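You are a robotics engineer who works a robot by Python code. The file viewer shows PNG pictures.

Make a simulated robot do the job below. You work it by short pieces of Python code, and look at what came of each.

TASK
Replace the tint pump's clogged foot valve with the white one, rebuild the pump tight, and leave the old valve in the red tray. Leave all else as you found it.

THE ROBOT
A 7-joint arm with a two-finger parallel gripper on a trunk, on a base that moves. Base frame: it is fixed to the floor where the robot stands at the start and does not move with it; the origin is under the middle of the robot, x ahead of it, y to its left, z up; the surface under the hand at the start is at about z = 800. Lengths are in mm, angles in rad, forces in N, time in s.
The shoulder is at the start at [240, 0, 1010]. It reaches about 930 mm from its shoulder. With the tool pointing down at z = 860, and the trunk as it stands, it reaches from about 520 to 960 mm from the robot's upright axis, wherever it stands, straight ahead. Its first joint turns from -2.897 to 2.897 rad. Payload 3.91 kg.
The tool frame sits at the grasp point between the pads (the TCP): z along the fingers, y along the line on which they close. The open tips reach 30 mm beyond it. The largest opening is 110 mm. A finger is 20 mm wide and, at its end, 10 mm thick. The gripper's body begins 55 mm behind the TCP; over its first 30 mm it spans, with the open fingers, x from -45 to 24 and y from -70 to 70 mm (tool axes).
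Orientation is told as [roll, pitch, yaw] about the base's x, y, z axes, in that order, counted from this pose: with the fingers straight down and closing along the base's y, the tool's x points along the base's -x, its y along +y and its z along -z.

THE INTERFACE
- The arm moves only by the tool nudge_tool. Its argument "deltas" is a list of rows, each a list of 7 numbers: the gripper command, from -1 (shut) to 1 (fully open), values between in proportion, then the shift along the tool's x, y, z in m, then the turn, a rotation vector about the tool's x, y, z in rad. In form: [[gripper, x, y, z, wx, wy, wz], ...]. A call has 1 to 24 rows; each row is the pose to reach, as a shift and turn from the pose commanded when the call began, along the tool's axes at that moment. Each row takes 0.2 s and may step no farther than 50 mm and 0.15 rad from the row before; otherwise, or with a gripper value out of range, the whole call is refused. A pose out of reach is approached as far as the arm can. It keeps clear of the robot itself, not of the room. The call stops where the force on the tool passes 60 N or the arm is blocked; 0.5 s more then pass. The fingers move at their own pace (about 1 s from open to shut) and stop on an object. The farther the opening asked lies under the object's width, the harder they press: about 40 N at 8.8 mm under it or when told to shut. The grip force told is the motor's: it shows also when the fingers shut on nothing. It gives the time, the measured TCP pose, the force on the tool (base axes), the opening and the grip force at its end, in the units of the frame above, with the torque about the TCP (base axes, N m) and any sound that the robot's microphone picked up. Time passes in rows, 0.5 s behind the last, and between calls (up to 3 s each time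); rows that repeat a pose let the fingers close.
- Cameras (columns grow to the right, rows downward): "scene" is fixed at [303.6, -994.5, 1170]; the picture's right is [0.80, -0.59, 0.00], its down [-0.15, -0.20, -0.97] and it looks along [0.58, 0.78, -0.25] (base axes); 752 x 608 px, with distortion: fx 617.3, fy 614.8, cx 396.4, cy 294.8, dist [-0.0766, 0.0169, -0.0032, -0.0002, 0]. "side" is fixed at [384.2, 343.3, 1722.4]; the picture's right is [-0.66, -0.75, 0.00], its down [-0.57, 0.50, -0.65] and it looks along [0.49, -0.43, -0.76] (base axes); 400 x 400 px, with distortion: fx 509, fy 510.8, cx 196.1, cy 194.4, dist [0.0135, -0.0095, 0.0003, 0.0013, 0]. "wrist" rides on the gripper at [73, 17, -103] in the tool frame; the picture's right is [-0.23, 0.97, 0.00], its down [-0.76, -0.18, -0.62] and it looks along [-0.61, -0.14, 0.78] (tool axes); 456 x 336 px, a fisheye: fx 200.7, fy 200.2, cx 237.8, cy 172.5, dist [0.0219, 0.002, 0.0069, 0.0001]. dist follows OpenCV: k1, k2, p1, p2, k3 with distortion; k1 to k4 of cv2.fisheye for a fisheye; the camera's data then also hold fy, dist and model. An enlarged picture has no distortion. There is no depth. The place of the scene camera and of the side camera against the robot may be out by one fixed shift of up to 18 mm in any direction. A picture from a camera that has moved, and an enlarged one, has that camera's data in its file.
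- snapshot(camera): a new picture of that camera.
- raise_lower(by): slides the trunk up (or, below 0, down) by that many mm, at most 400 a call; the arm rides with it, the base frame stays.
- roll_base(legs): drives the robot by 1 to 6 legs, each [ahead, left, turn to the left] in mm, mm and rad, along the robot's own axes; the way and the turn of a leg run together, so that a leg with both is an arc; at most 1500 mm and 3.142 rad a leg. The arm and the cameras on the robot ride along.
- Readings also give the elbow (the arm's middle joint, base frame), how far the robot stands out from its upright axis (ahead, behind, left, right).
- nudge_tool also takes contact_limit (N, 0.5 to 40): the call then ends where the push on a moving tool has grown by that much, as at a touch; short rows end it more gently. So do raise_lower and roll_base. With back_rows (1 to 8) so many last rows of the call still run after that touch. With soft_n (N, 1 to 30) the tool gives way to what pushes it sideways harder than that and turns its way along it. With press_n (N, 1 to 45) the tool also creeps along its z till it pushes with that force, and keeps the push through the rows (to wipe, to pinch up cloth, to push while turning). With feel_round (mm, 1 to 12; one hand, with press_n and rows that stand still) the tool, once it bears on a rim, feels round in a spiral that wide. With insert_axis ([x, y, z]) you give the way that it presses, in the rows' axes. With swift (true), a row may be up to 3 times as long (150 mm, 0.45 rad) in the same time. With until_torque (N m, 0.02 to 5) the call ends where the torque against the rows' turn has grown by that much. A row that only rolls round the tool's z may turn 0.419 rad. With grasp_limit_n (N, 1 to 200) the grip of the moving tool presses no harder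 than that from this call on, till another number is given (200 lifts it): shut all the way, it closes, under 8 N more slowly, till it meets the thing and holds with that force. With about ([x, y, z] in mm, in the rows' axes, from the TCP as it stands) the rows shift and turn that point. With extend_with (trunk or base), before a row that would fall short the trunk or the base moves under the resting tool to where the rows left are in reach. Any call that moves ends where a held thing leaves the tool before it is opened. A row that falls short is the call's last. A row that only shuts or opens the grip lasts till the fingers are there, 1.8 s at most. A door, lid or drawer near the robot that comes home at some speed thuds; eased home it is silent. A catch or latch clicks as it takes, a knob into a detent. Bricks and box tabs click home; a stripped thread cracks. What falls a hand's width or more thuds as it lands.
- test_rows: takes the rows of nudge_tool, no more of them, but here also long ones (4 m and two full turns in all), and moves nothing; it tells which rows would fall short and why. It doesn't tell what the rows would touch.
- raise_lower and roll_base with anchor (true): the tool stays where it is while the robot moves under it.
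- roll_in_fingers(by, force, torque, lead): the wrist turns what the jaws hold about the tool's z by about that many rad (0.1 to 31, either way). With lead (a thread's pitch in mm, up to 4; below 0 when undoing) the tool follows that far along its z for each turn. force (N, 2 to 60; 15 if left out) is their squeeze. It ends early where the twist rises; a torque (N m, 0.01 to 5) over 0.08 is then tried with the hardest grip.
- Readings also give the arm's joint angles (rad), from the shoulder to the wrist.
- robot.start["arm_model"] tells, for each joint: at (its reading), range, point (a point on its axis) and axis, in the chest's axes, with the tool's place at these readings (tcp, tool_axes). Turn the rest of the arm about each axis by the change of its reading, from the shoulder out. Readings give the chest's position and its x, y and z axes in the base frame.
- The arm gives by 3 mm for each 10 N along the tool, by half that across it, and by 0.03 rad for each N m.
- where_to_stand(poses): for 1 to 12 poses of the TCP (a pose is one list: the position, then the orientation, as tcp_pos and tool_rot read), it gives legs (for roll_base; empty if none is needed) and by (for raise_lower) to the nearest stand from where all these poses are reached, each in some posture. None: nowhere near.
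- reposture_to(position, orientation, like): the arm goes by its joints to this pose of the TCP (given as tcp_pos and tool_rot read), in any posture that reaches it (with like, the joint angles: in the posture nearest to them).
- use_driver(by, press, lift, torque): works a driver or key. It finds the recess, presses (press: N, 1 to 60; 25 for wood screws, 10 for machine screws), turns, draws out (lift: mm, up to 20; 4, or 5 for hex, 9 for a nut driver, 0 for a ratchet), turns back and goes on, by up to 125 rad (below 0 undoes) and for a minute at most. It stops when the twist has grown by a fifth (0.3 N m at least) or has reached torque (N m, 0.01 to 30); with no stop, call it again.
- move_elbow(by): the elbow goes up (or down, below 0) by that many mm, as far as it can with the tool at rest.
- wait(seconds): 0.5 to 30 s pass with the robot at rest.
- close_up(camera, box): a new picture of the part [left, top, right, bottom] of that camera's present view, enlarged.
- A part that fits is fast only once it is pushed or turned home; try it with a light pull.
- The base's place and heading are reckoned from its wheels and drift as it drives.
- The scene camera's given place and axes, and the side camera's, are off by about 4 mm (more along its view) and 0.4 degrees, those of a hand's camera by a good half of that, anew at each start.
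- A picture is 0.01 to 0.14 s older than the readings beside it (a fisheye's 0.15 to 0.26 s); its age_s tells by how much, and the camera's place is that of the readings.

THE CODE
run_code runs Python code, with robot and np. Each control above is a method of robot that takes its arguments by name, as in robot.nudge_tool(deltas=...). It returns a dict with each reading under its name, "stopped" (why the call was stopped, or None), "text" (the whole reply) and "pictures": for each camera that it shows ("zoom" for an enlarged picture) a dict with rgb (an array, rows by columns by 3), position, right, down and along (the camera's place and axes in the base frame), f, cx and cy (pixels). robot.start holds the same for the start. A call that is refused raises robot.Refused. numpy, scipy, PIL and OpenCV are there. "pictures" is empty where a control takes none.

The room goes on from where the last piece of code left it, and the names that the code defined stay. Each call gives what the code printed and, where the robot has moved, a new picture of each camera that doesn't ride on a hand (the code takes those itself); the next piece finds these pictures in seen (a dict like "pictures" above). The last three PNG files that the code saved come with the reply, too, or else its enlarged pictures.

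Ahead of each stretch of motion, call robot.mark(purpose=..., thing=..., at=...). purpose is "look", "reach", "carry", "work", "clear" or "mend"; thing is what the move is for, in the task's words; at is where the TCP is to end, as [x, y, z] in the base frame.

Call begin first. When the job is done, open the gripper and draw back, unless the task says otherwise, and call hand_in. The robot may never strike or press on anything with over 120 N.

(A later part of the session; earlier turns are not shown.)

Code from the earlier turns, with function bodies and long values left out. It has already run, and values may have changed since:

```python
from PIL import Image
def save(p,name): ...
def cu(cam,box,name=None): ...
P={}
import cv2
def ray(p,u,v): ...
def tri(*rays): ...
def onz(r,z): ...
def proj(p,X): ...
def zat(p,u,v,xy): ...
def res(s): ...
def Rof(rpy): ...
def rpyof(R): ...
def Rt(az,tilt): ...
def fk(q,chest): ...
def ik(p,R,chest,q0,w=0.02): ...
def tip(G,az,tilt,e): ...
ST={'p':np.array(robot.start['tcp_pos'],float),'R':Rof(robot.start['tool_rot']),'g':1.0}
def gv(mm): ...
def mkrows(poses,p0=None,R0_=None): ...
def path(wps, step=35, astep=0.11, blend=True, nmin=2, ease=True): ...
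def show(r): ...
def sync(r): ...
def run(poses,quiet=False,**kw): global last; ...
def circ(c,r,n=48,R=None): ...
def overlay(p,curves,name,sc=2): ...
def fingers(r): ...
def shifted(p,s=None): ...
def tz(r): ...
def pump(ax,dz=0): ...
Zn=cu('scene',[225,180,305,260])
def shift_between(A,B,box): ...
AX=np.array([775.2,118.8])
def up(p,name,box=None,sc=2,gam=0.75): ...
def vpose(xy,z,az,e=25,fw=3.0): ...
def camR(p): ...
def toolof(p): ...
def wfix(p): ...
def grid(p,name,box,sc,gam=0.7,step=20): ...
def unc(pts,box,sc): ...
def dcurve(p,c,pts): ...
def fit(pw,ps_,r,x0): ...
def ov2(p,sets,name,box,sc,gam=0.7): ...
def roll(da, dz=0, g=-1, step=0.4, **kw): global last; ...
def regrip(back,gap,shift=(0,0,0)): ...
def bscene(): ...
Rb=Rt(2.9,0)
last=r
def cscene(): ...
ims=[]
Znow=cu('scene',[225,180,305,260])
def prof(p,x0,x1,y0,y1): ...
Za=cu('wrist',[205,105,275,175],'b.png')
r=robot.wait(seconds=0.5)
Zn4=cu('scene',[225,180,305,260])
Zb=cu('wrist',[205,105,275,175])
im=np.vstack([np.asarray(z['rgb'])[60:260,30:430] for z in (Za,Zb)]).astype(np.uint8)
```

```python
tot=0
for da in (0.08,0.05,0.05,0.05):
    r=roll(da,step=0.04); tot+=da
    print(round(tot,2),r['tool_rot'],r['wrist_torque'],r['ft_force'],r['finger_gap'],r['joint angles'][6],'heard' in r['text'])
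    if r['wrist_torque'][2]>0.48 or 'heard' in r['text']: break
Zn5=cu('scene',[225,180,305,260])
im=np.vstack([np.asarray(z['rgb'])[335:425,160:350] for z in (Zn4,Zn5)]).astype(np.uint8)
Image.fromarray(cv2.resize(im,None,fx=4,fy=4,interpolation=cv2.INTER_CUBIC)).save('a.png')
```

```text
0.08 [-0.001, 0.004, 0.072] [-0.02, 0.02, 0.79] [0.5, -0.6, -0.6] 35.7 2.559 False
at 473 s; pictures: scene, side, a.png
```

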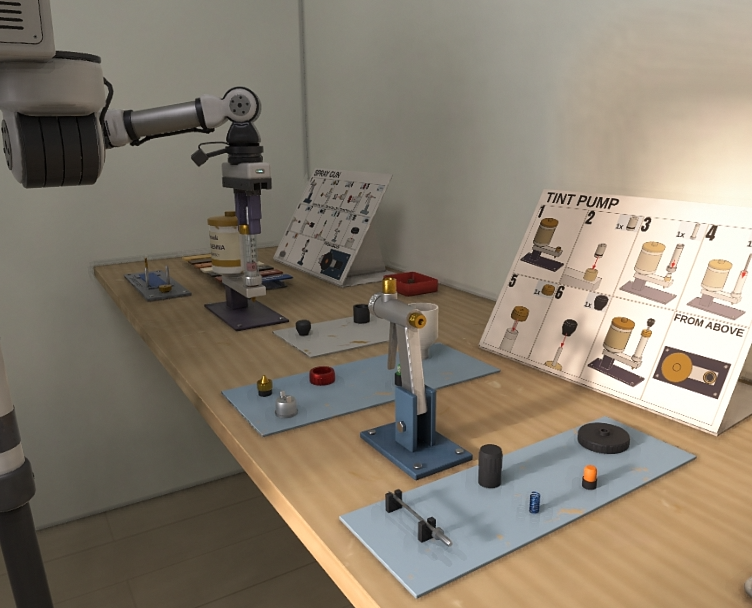

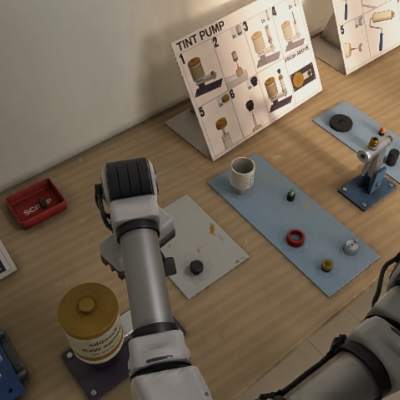

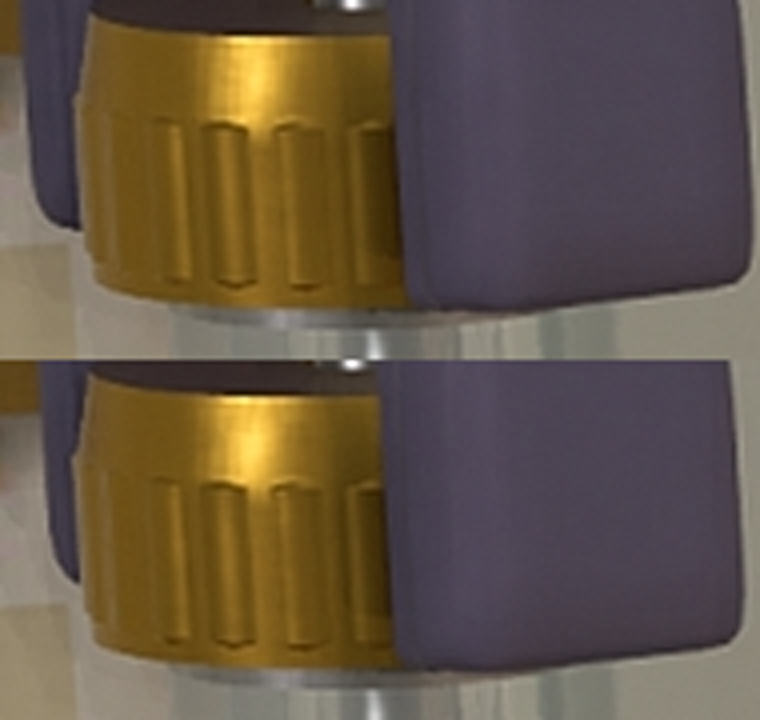

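```python
robot.mark(purpose='clear',thing='pump cap',at=[775,119,1068])
r=run([(ST['p'],ST['R'],gv(48))],quiet=True); show(r); sync(r)
robot.mark(purpose='reach',thing='pump knob',at=[806,-26,840])
y0=rpyof(ST['R'])[2]; YK=1.6; Rk=Rt(YK,0)
pk=np.array([805.8,-25.3,839.8])
ps=path([([775.5,118,1066],Rt(y0+0.15,0),gv(48)),([788,45,1062],Rt(0.65,0),gv(46)),([802,-18,950],Rt(1.25,0),gv(44)),(pk+[0,0,38],Rk,gv(44)),(pk+[0,0,8],Rk,gv(42))],step=32,astep=0.12); ps+=[ps[-1]]*2
r=run(ps,quiet=True); show(r)
Zw=cu('wrist',[185,85,295,195])
overlay(Zw,[circ([*pk[:2],826],14.2),circ([*pk[:2],816.5],14.2),circ([*pk[:2],829],11)]+fingers(last),'a.png')
Zs=cu('scene',[270,290,340,355],'b.png')
```

```text
{'time': 474.3, 'stopped': None, 'tcp_pos': [775.6, 118.3, 1008.7], 'tool_rot': [0.0, 0.004, 0.048], 'ft_force': [-0.1, -0.4, 0.0], 'wrist_torque': [-0.01, 0.0, -0.02], 'finger_gap': 47.5, 'grip_force': 0.0, 'joint angles': [-1.599, 1.559, 1.4, 2.108, 1.491, 1.726, 2.585], 'elbow': [447.9, 257.3, 1155.2]}
{'time': 478.5, 'stopped': None, 'tcp_pos': [805.9, -26.2, 845.4], 'tool_rot': [0.002, 0.001, 1.592], 'ft_force': [-0.1, -0.9, 0.0], 'wrist_torque': [-0.02, 0.0, -0.01], 'finger_gap': 41.8, 'grip_force': 0.1, 'joint angles': [-1.246, 1.58, 1.873, 2.162, 1.733, 1.314, 0.618], 'elbow': [570.4, 233.4, 1144.1]}
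at 479 s; pictures: scene, side, a.png, b.png
```

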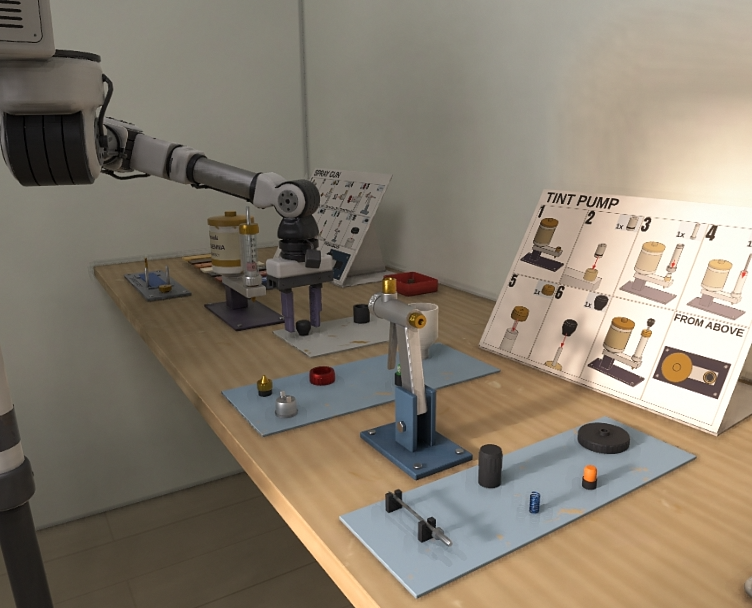

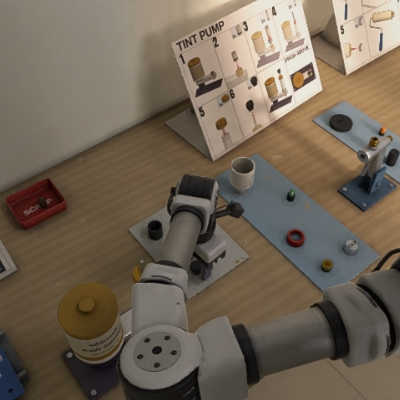

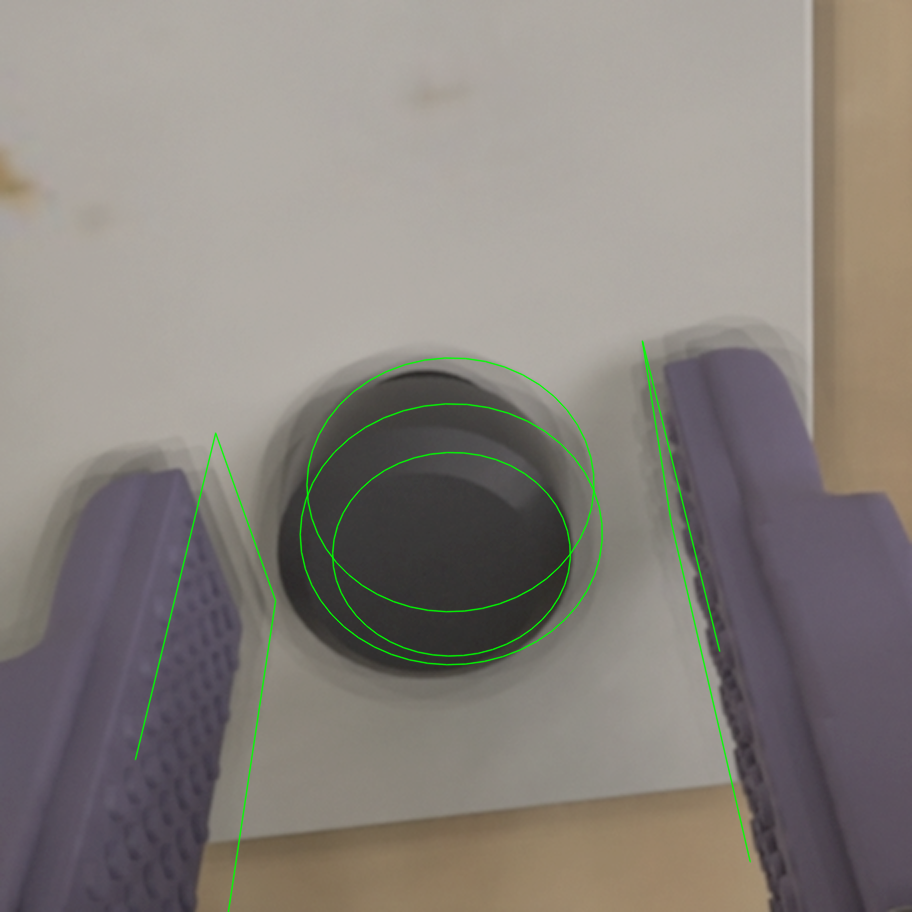

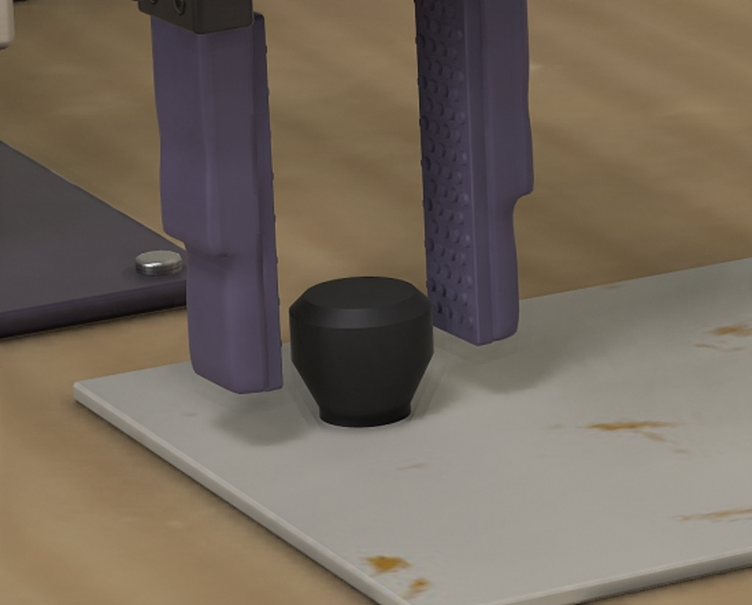

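```python
p=ST['p']+[1.3,-0.4,-6]; R=ST['R']
r=run([(p+[0,0,2],R,gv(38)),(p,R,gv(35))],quiet=True)
r=run([(p,R,-1)],quiet=True); show(r)
robot.mark(purpose='carry',thing='pump knob, onto the rod',at=[775,119,1053])
ps=path([(p+[0,0,40],Rt(YK+0.08,0),-1),([802,-10,1000],Rt(2.2,0),-1),([783,75,1086],Rt(2.7,0),-1),([776,113,1085],Rb,-1),([*AX,1073],Rb,-1)],step=32,astep=0.12); ps+=[ps[-1]]
r=run(ps,quiet=True); r=robot.wait(seconds=0.5); last=r; show(r)
Zw=cu('wrist',[195,85,285,175]); Zs=shifted(cu('scene',[218,185,278,245]))
T=np.array(r['tcp_pos'])
sets=[((0,255,0),[circ([*AX,993.5],17),circ([*AX,993.5],4.3),circ([*AX,1027.5],3.5)]),((255,0,0),[circ(T-[0,0,36.3],9),circ(T-[0,0,14],14.2)])]
ov2(Zw,sets,'a.png',(0,0,456,456),2)
ov2(Zs,sets,'b.png',(260,60,480,440),3)
```

```text
{'time': 480.0, 'stopped': None, 'tcp_pos': [808.1, -25.8, 841.6], 'tool_rot': [0.002, 0.001, 1.592], 'ft_force': [-0.1, 0.0, 0.7], 'wrist_torque': [0.0, -0.01, 0.0], 'finger_gap': 26.7, 'grip_force': 40.1, 'joint angles': [-1.243, 1.573, 1.885, 2.154, 1.744, 1.309, 0.621], 'elbow': [571.4, 230.6, 1144.7]}
{'time': 483.7, 'stopped': None, 'tcp_pos': [773.7, 118.5, 1071.6], 'tool_rot': [0.002, 0.004, 2.893], 'ft_force': [0.9, -0.2, -0.1], 'wrist_torque': [0.03, 0.01, 0.0], 'finger_gap': 26.7, 'grip_force': 39.9, 'joint angles': [-1.644, 1.859, 1.408, 2.072, 1.239, 1.567, -0.197], 'elbow': [432.6, 245.2, 1266.3]}
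at 484 s; pictures: scene, side, a.png, b.png
```

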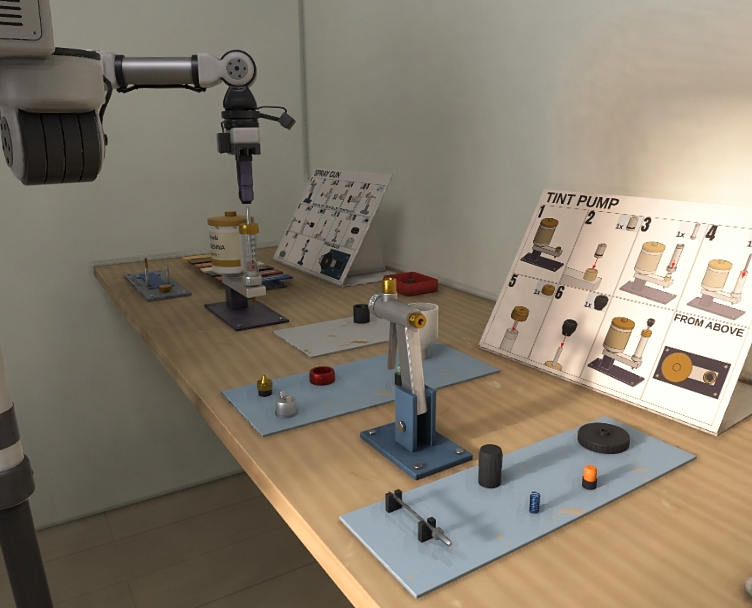

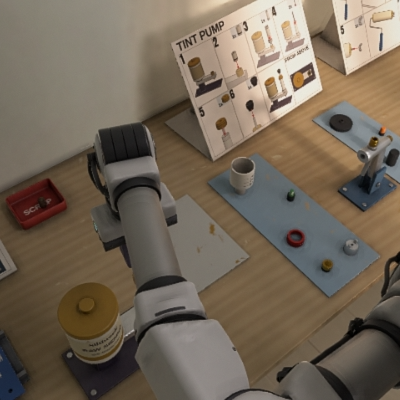

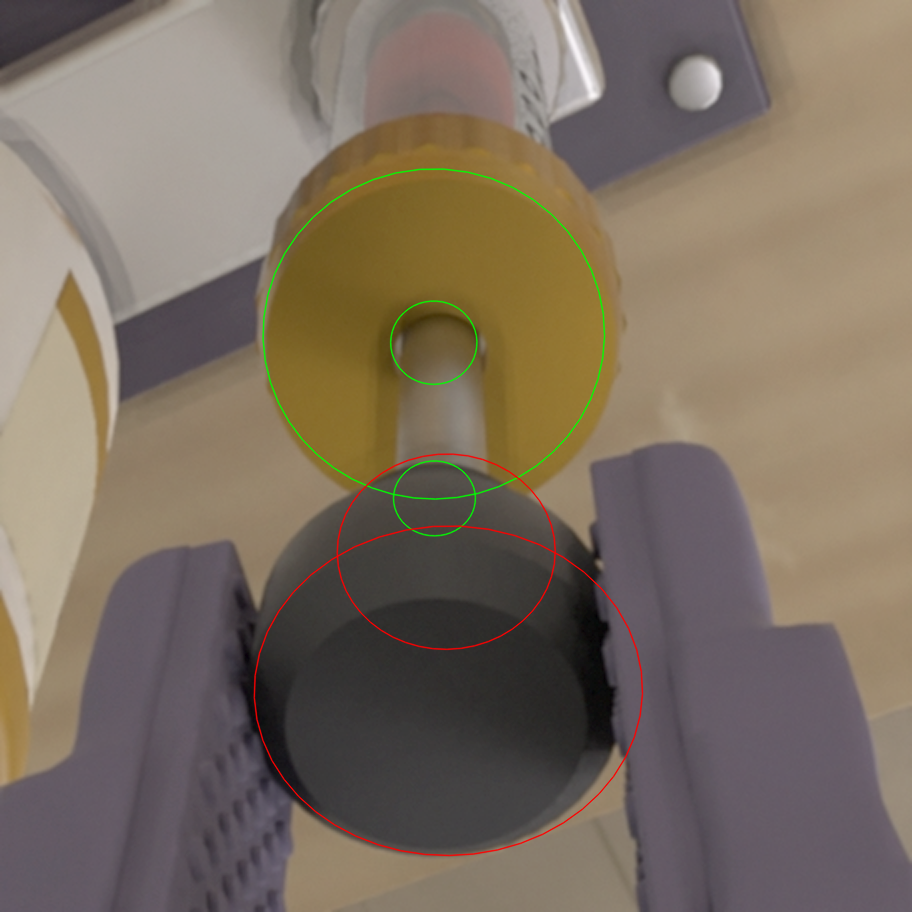

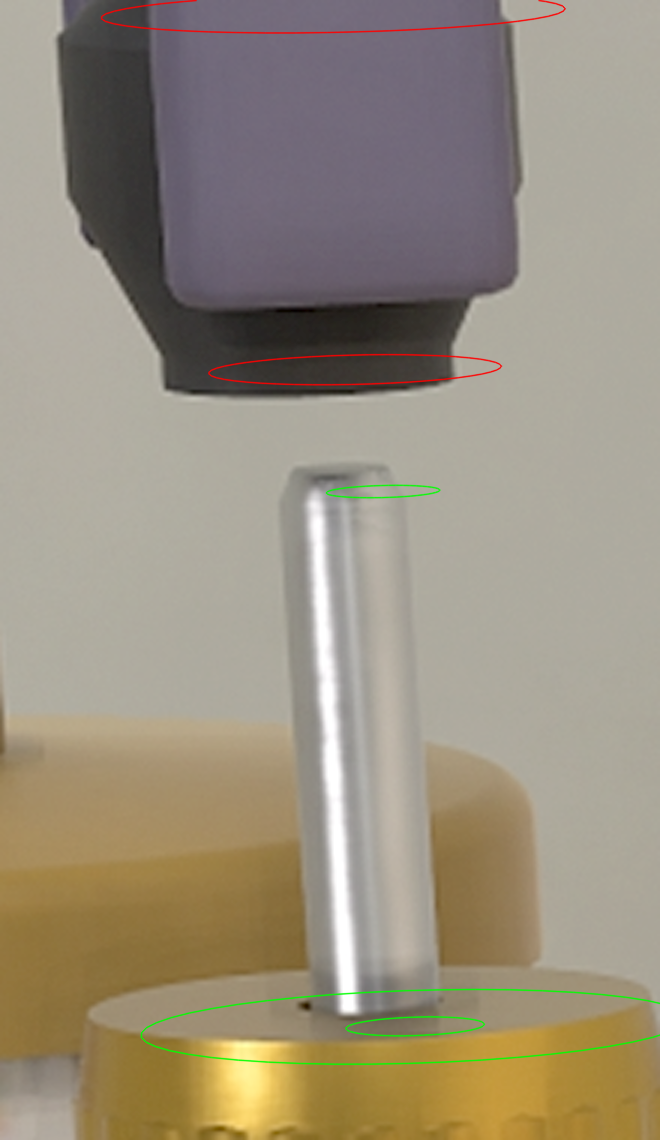

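```python
p=ST['p']+[1.26,-1.27,0]; R=ST['R']
r=run([(p+[0,0,-d],R,-1) for d in (1,3.5,5.5,7.5,9.5,11,11)],contact_limit=5,quiet=True); show(r)
Zk1=cu('scene',[225,180,305,260])
if not r['stopped'] and r['ft_force'][2]<3:
    robot.mark(purpose='work',thing='pump knob: press home',at=[775,119,1053])
    r=run([(p+[0,0,-d],R,-1) for d in (13,15,17,18.5,20,21.5,23,24,24,24)],contact_limit=25,quiet=True); print(r['text'])
Zk2=cu('scene',[225,180,305,260])
im=np.hstack([np.asarray(z['rgb'])[100:420,160:350] for z in (Zn,Zk1,Zk2)]).astype(np.uint8)
Image.fromarray(cv2.resize(im,None,fx=2,fy=2,interpolation=cv2.INTER_CUBIC)).save('a.png')
```

```text
{'time': 485.3, 'stopped': None, 'tcp_pos': [775.9, 117.0, 1060.7], 'tool_rot': [0.002, 0.004, 2.893], 'ft_force': [0.0, 0.9, -0.5], 'wrist_torque': [0.0, 0.01, 0.0], 'finger_gap': 26.7, 'grip_force': 39.8, 'joint angles': [-1.635, 1.848, 1.429, 2.082, 1.26, 1.552, -0.206], 'elbow': [438.6, 243.2, 1262.5]}
time: 487.5
tcp_pos: [774.5, 118.5, 1053.8]
tool_rot: [-0.004, 0.004, 2.901]
ft_force: [-2.8, 1.8, 15.2]
mean force: [-2.02, 1.58, 14.75]
wrist_torque: [0.1, 0.1, -0.01]
finger_gap: 26.7
grip_force: 39.7
joint angles: [-1.632, 1.841, 1.447, 2.087, 1.278, 1.541, -0.22]
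elbow: [436.4, 248.4, 1258.5]
joints allow a turn about the tool's z of: [3.142, -1.222]
trunk travel left (down, up): [-671.0, 12.0]
robot x, y, heading: [186.8, -100.6, 0.008]
stands out: [684.0, 340.0, 420.0, 340.0]
chest position: [325.3, -99.9, 1157.6]
chest axes: [[1.0, 0.0059, 0.0011], [-0.0059, 1.0, 0.0002], [-0.0011, -0.0002, 1.0]]
heard: snap
at 488 s; pictures: scene, side, a.png
```

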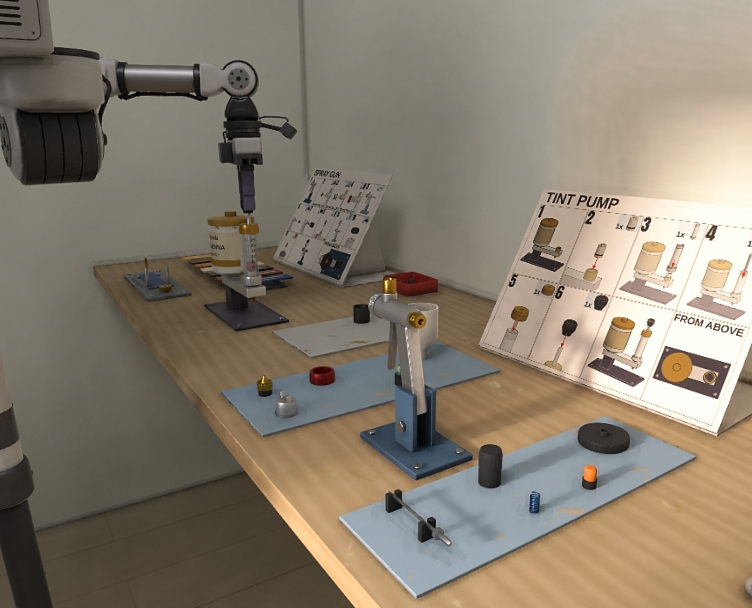

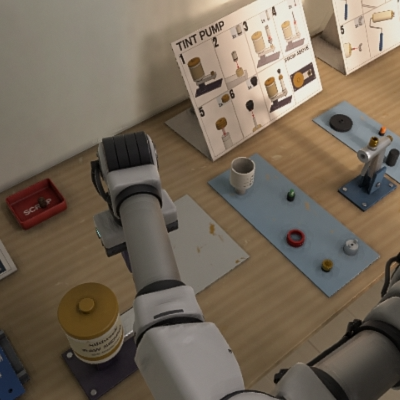

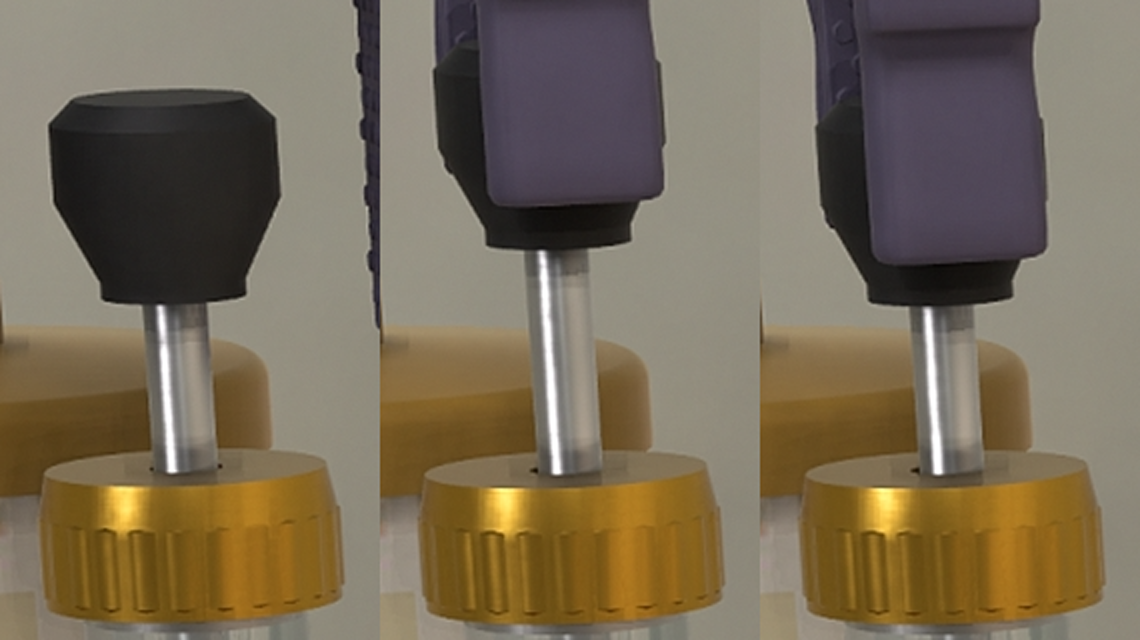

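```python
robot.mark(purpose='work',thing='pump knob: light pull',at=[775,119,1060])
r=run([(p+[-0.4,0.3,-d],R,-1) for d in (20,16,12,12)],contact_limit=25,quiet=True); show(r); print('heard' in r['text'])
Zn3=cu('scene',[190,185,320,300],'b.png')
```

```text
{'time': 488.5, 'stopped': None, 'tcp_pos': [774.6, 118.7, 1059.1], 'tool_rot': [0.003, 0.004, 2.9], 'ft_force': [0.3, -0.5, -1.0], 'wrist_torque': [-0.01, 0.0, -0.01], 'finger_gap': 26.7, 'grip_force': 40.0, 'joint angles': [-1.637, 1.848, 1.433, 2.08, 1.262, 1.548, -0.211], 'elbow': [435.0, 247.5, 1262.4]}
False
at 489 s; pictures: scene, side, b.png
```

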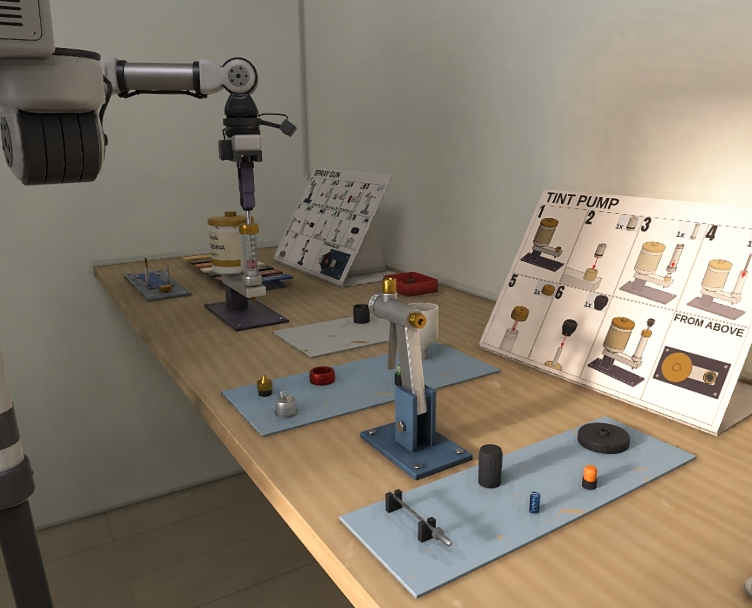

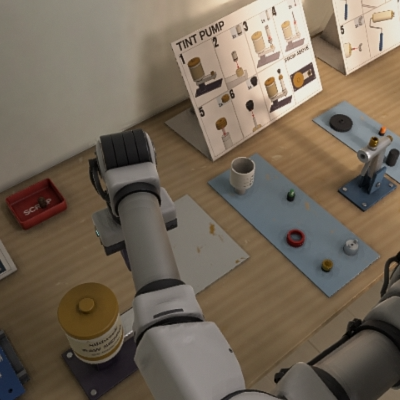

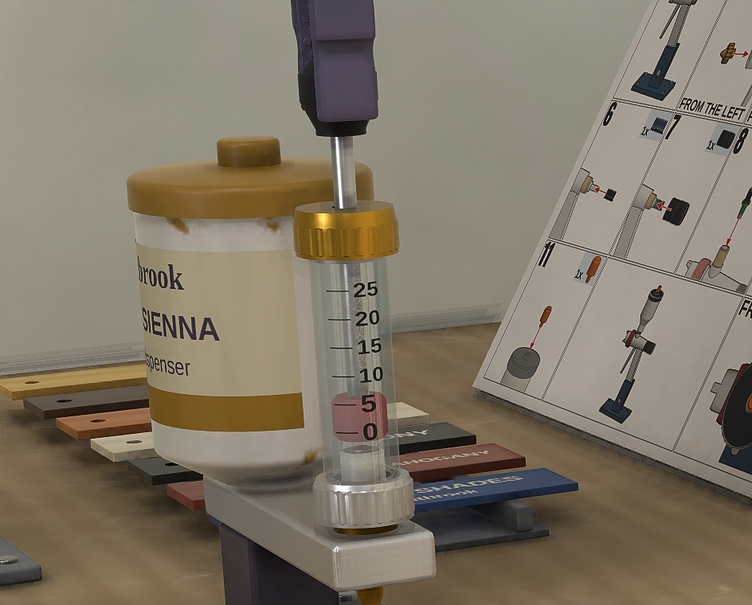

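```python
robot.mark(purpose='work',thing='pump knob: lower',at=[775,119,1054])
r=run([(p+[-0.4,0.3,-d],R,-1) for d in (15,17.3)],quiet=True)
robot.mark(purpose='clear',thing='tint pump',at=[760,20,1140])
r=run([(ST['p'],R,gv(50))],quiet=True)
r=run(path([(ST['p']+[0,-2,42],R,gv(75)),([760,20,1140],R,1.0)],step=26),quiet=True); show(r); print('heard' in r['text'])
Zf=cu('scene',[205,190,305,300]); 
Zf2=cu('scene',[195,205,320,306])
im=np.hstack([np.asarray(z['rgb'])[0:600,220:460] for z in (P['s1'],Zf2)]).astype(np.uint8)
Image.fromarray(cv2.resize(im,None,fx=1.6,fy=1.6,interpolation=cv2.INTER_CUBIC)).save('a.png')
save(Zf,'b.png')
cu('side',[0,155,100,255],'c.png')
```

```text
{'time': 492.6, 'stopped': None, 'tcp_pos': [759.7, 20.8, 1137.8], 'tool_rot': [-0.002, 0.009, 2.901], 'ft_force': [1.0, -0.2, -0.2], 'wrist_torque': [0.02, -0.03, 0.02], 'finger_gap': 107.5, 'grip_force': 0.0, 'joint angles': [-1.552, 1.962, 1.21, 2.171, 1.052, 1.621, -0.459], 'elbow': [467.0, 227.2, 1302.7]}
False
at 493 s; pictures: scene, side, a.png, b.png, c.png
```

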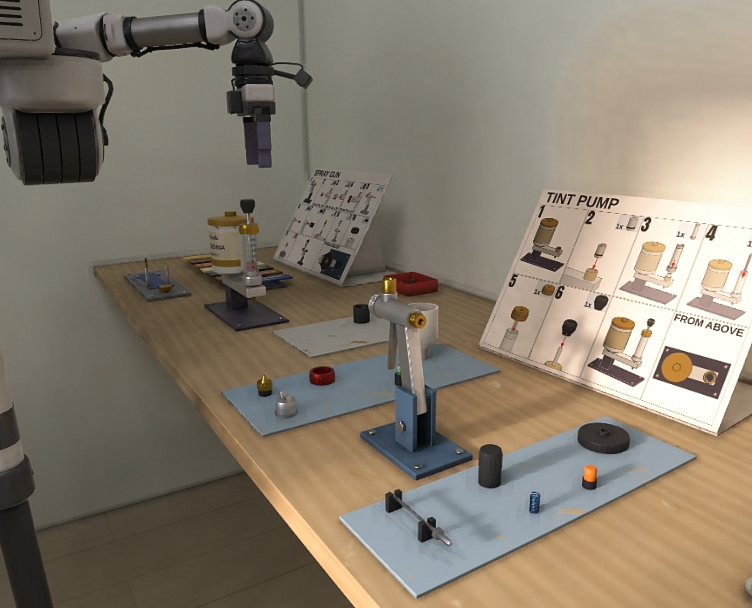

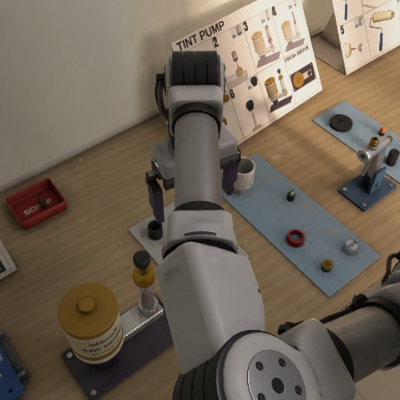

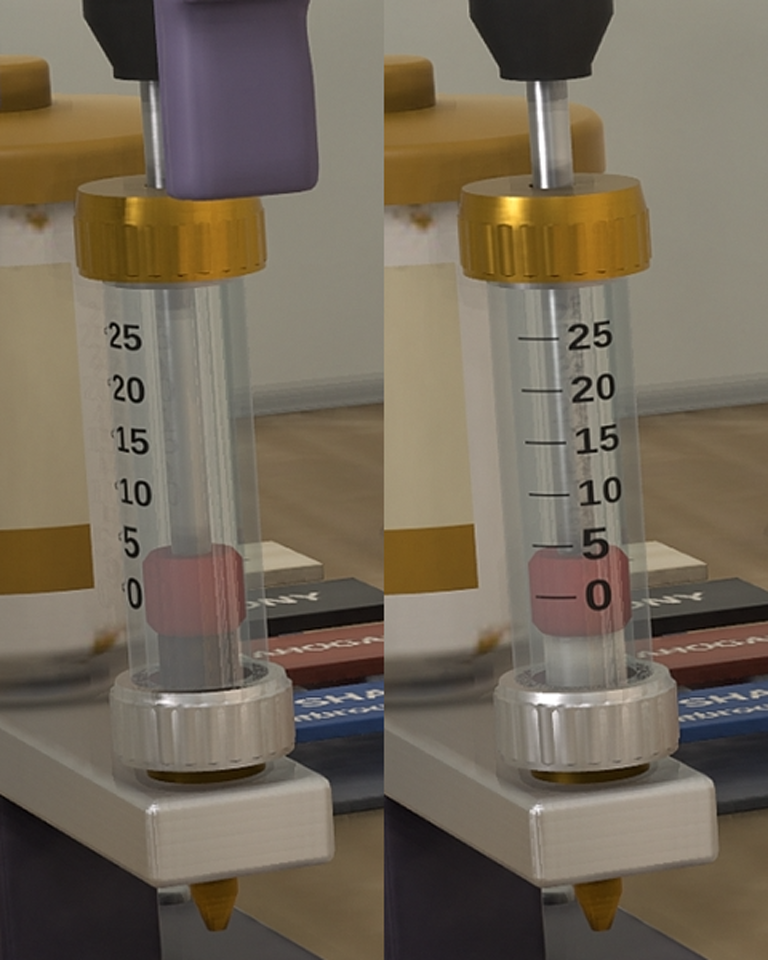

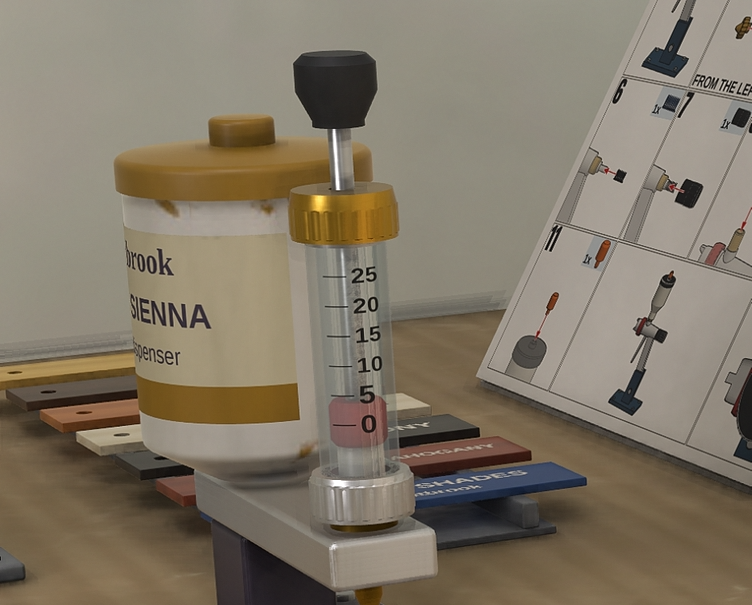

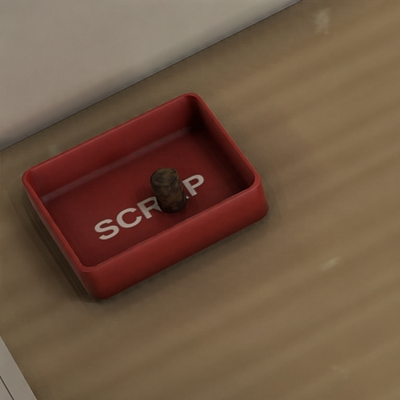

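Request:
hand_in()

```text
Handed in.
```

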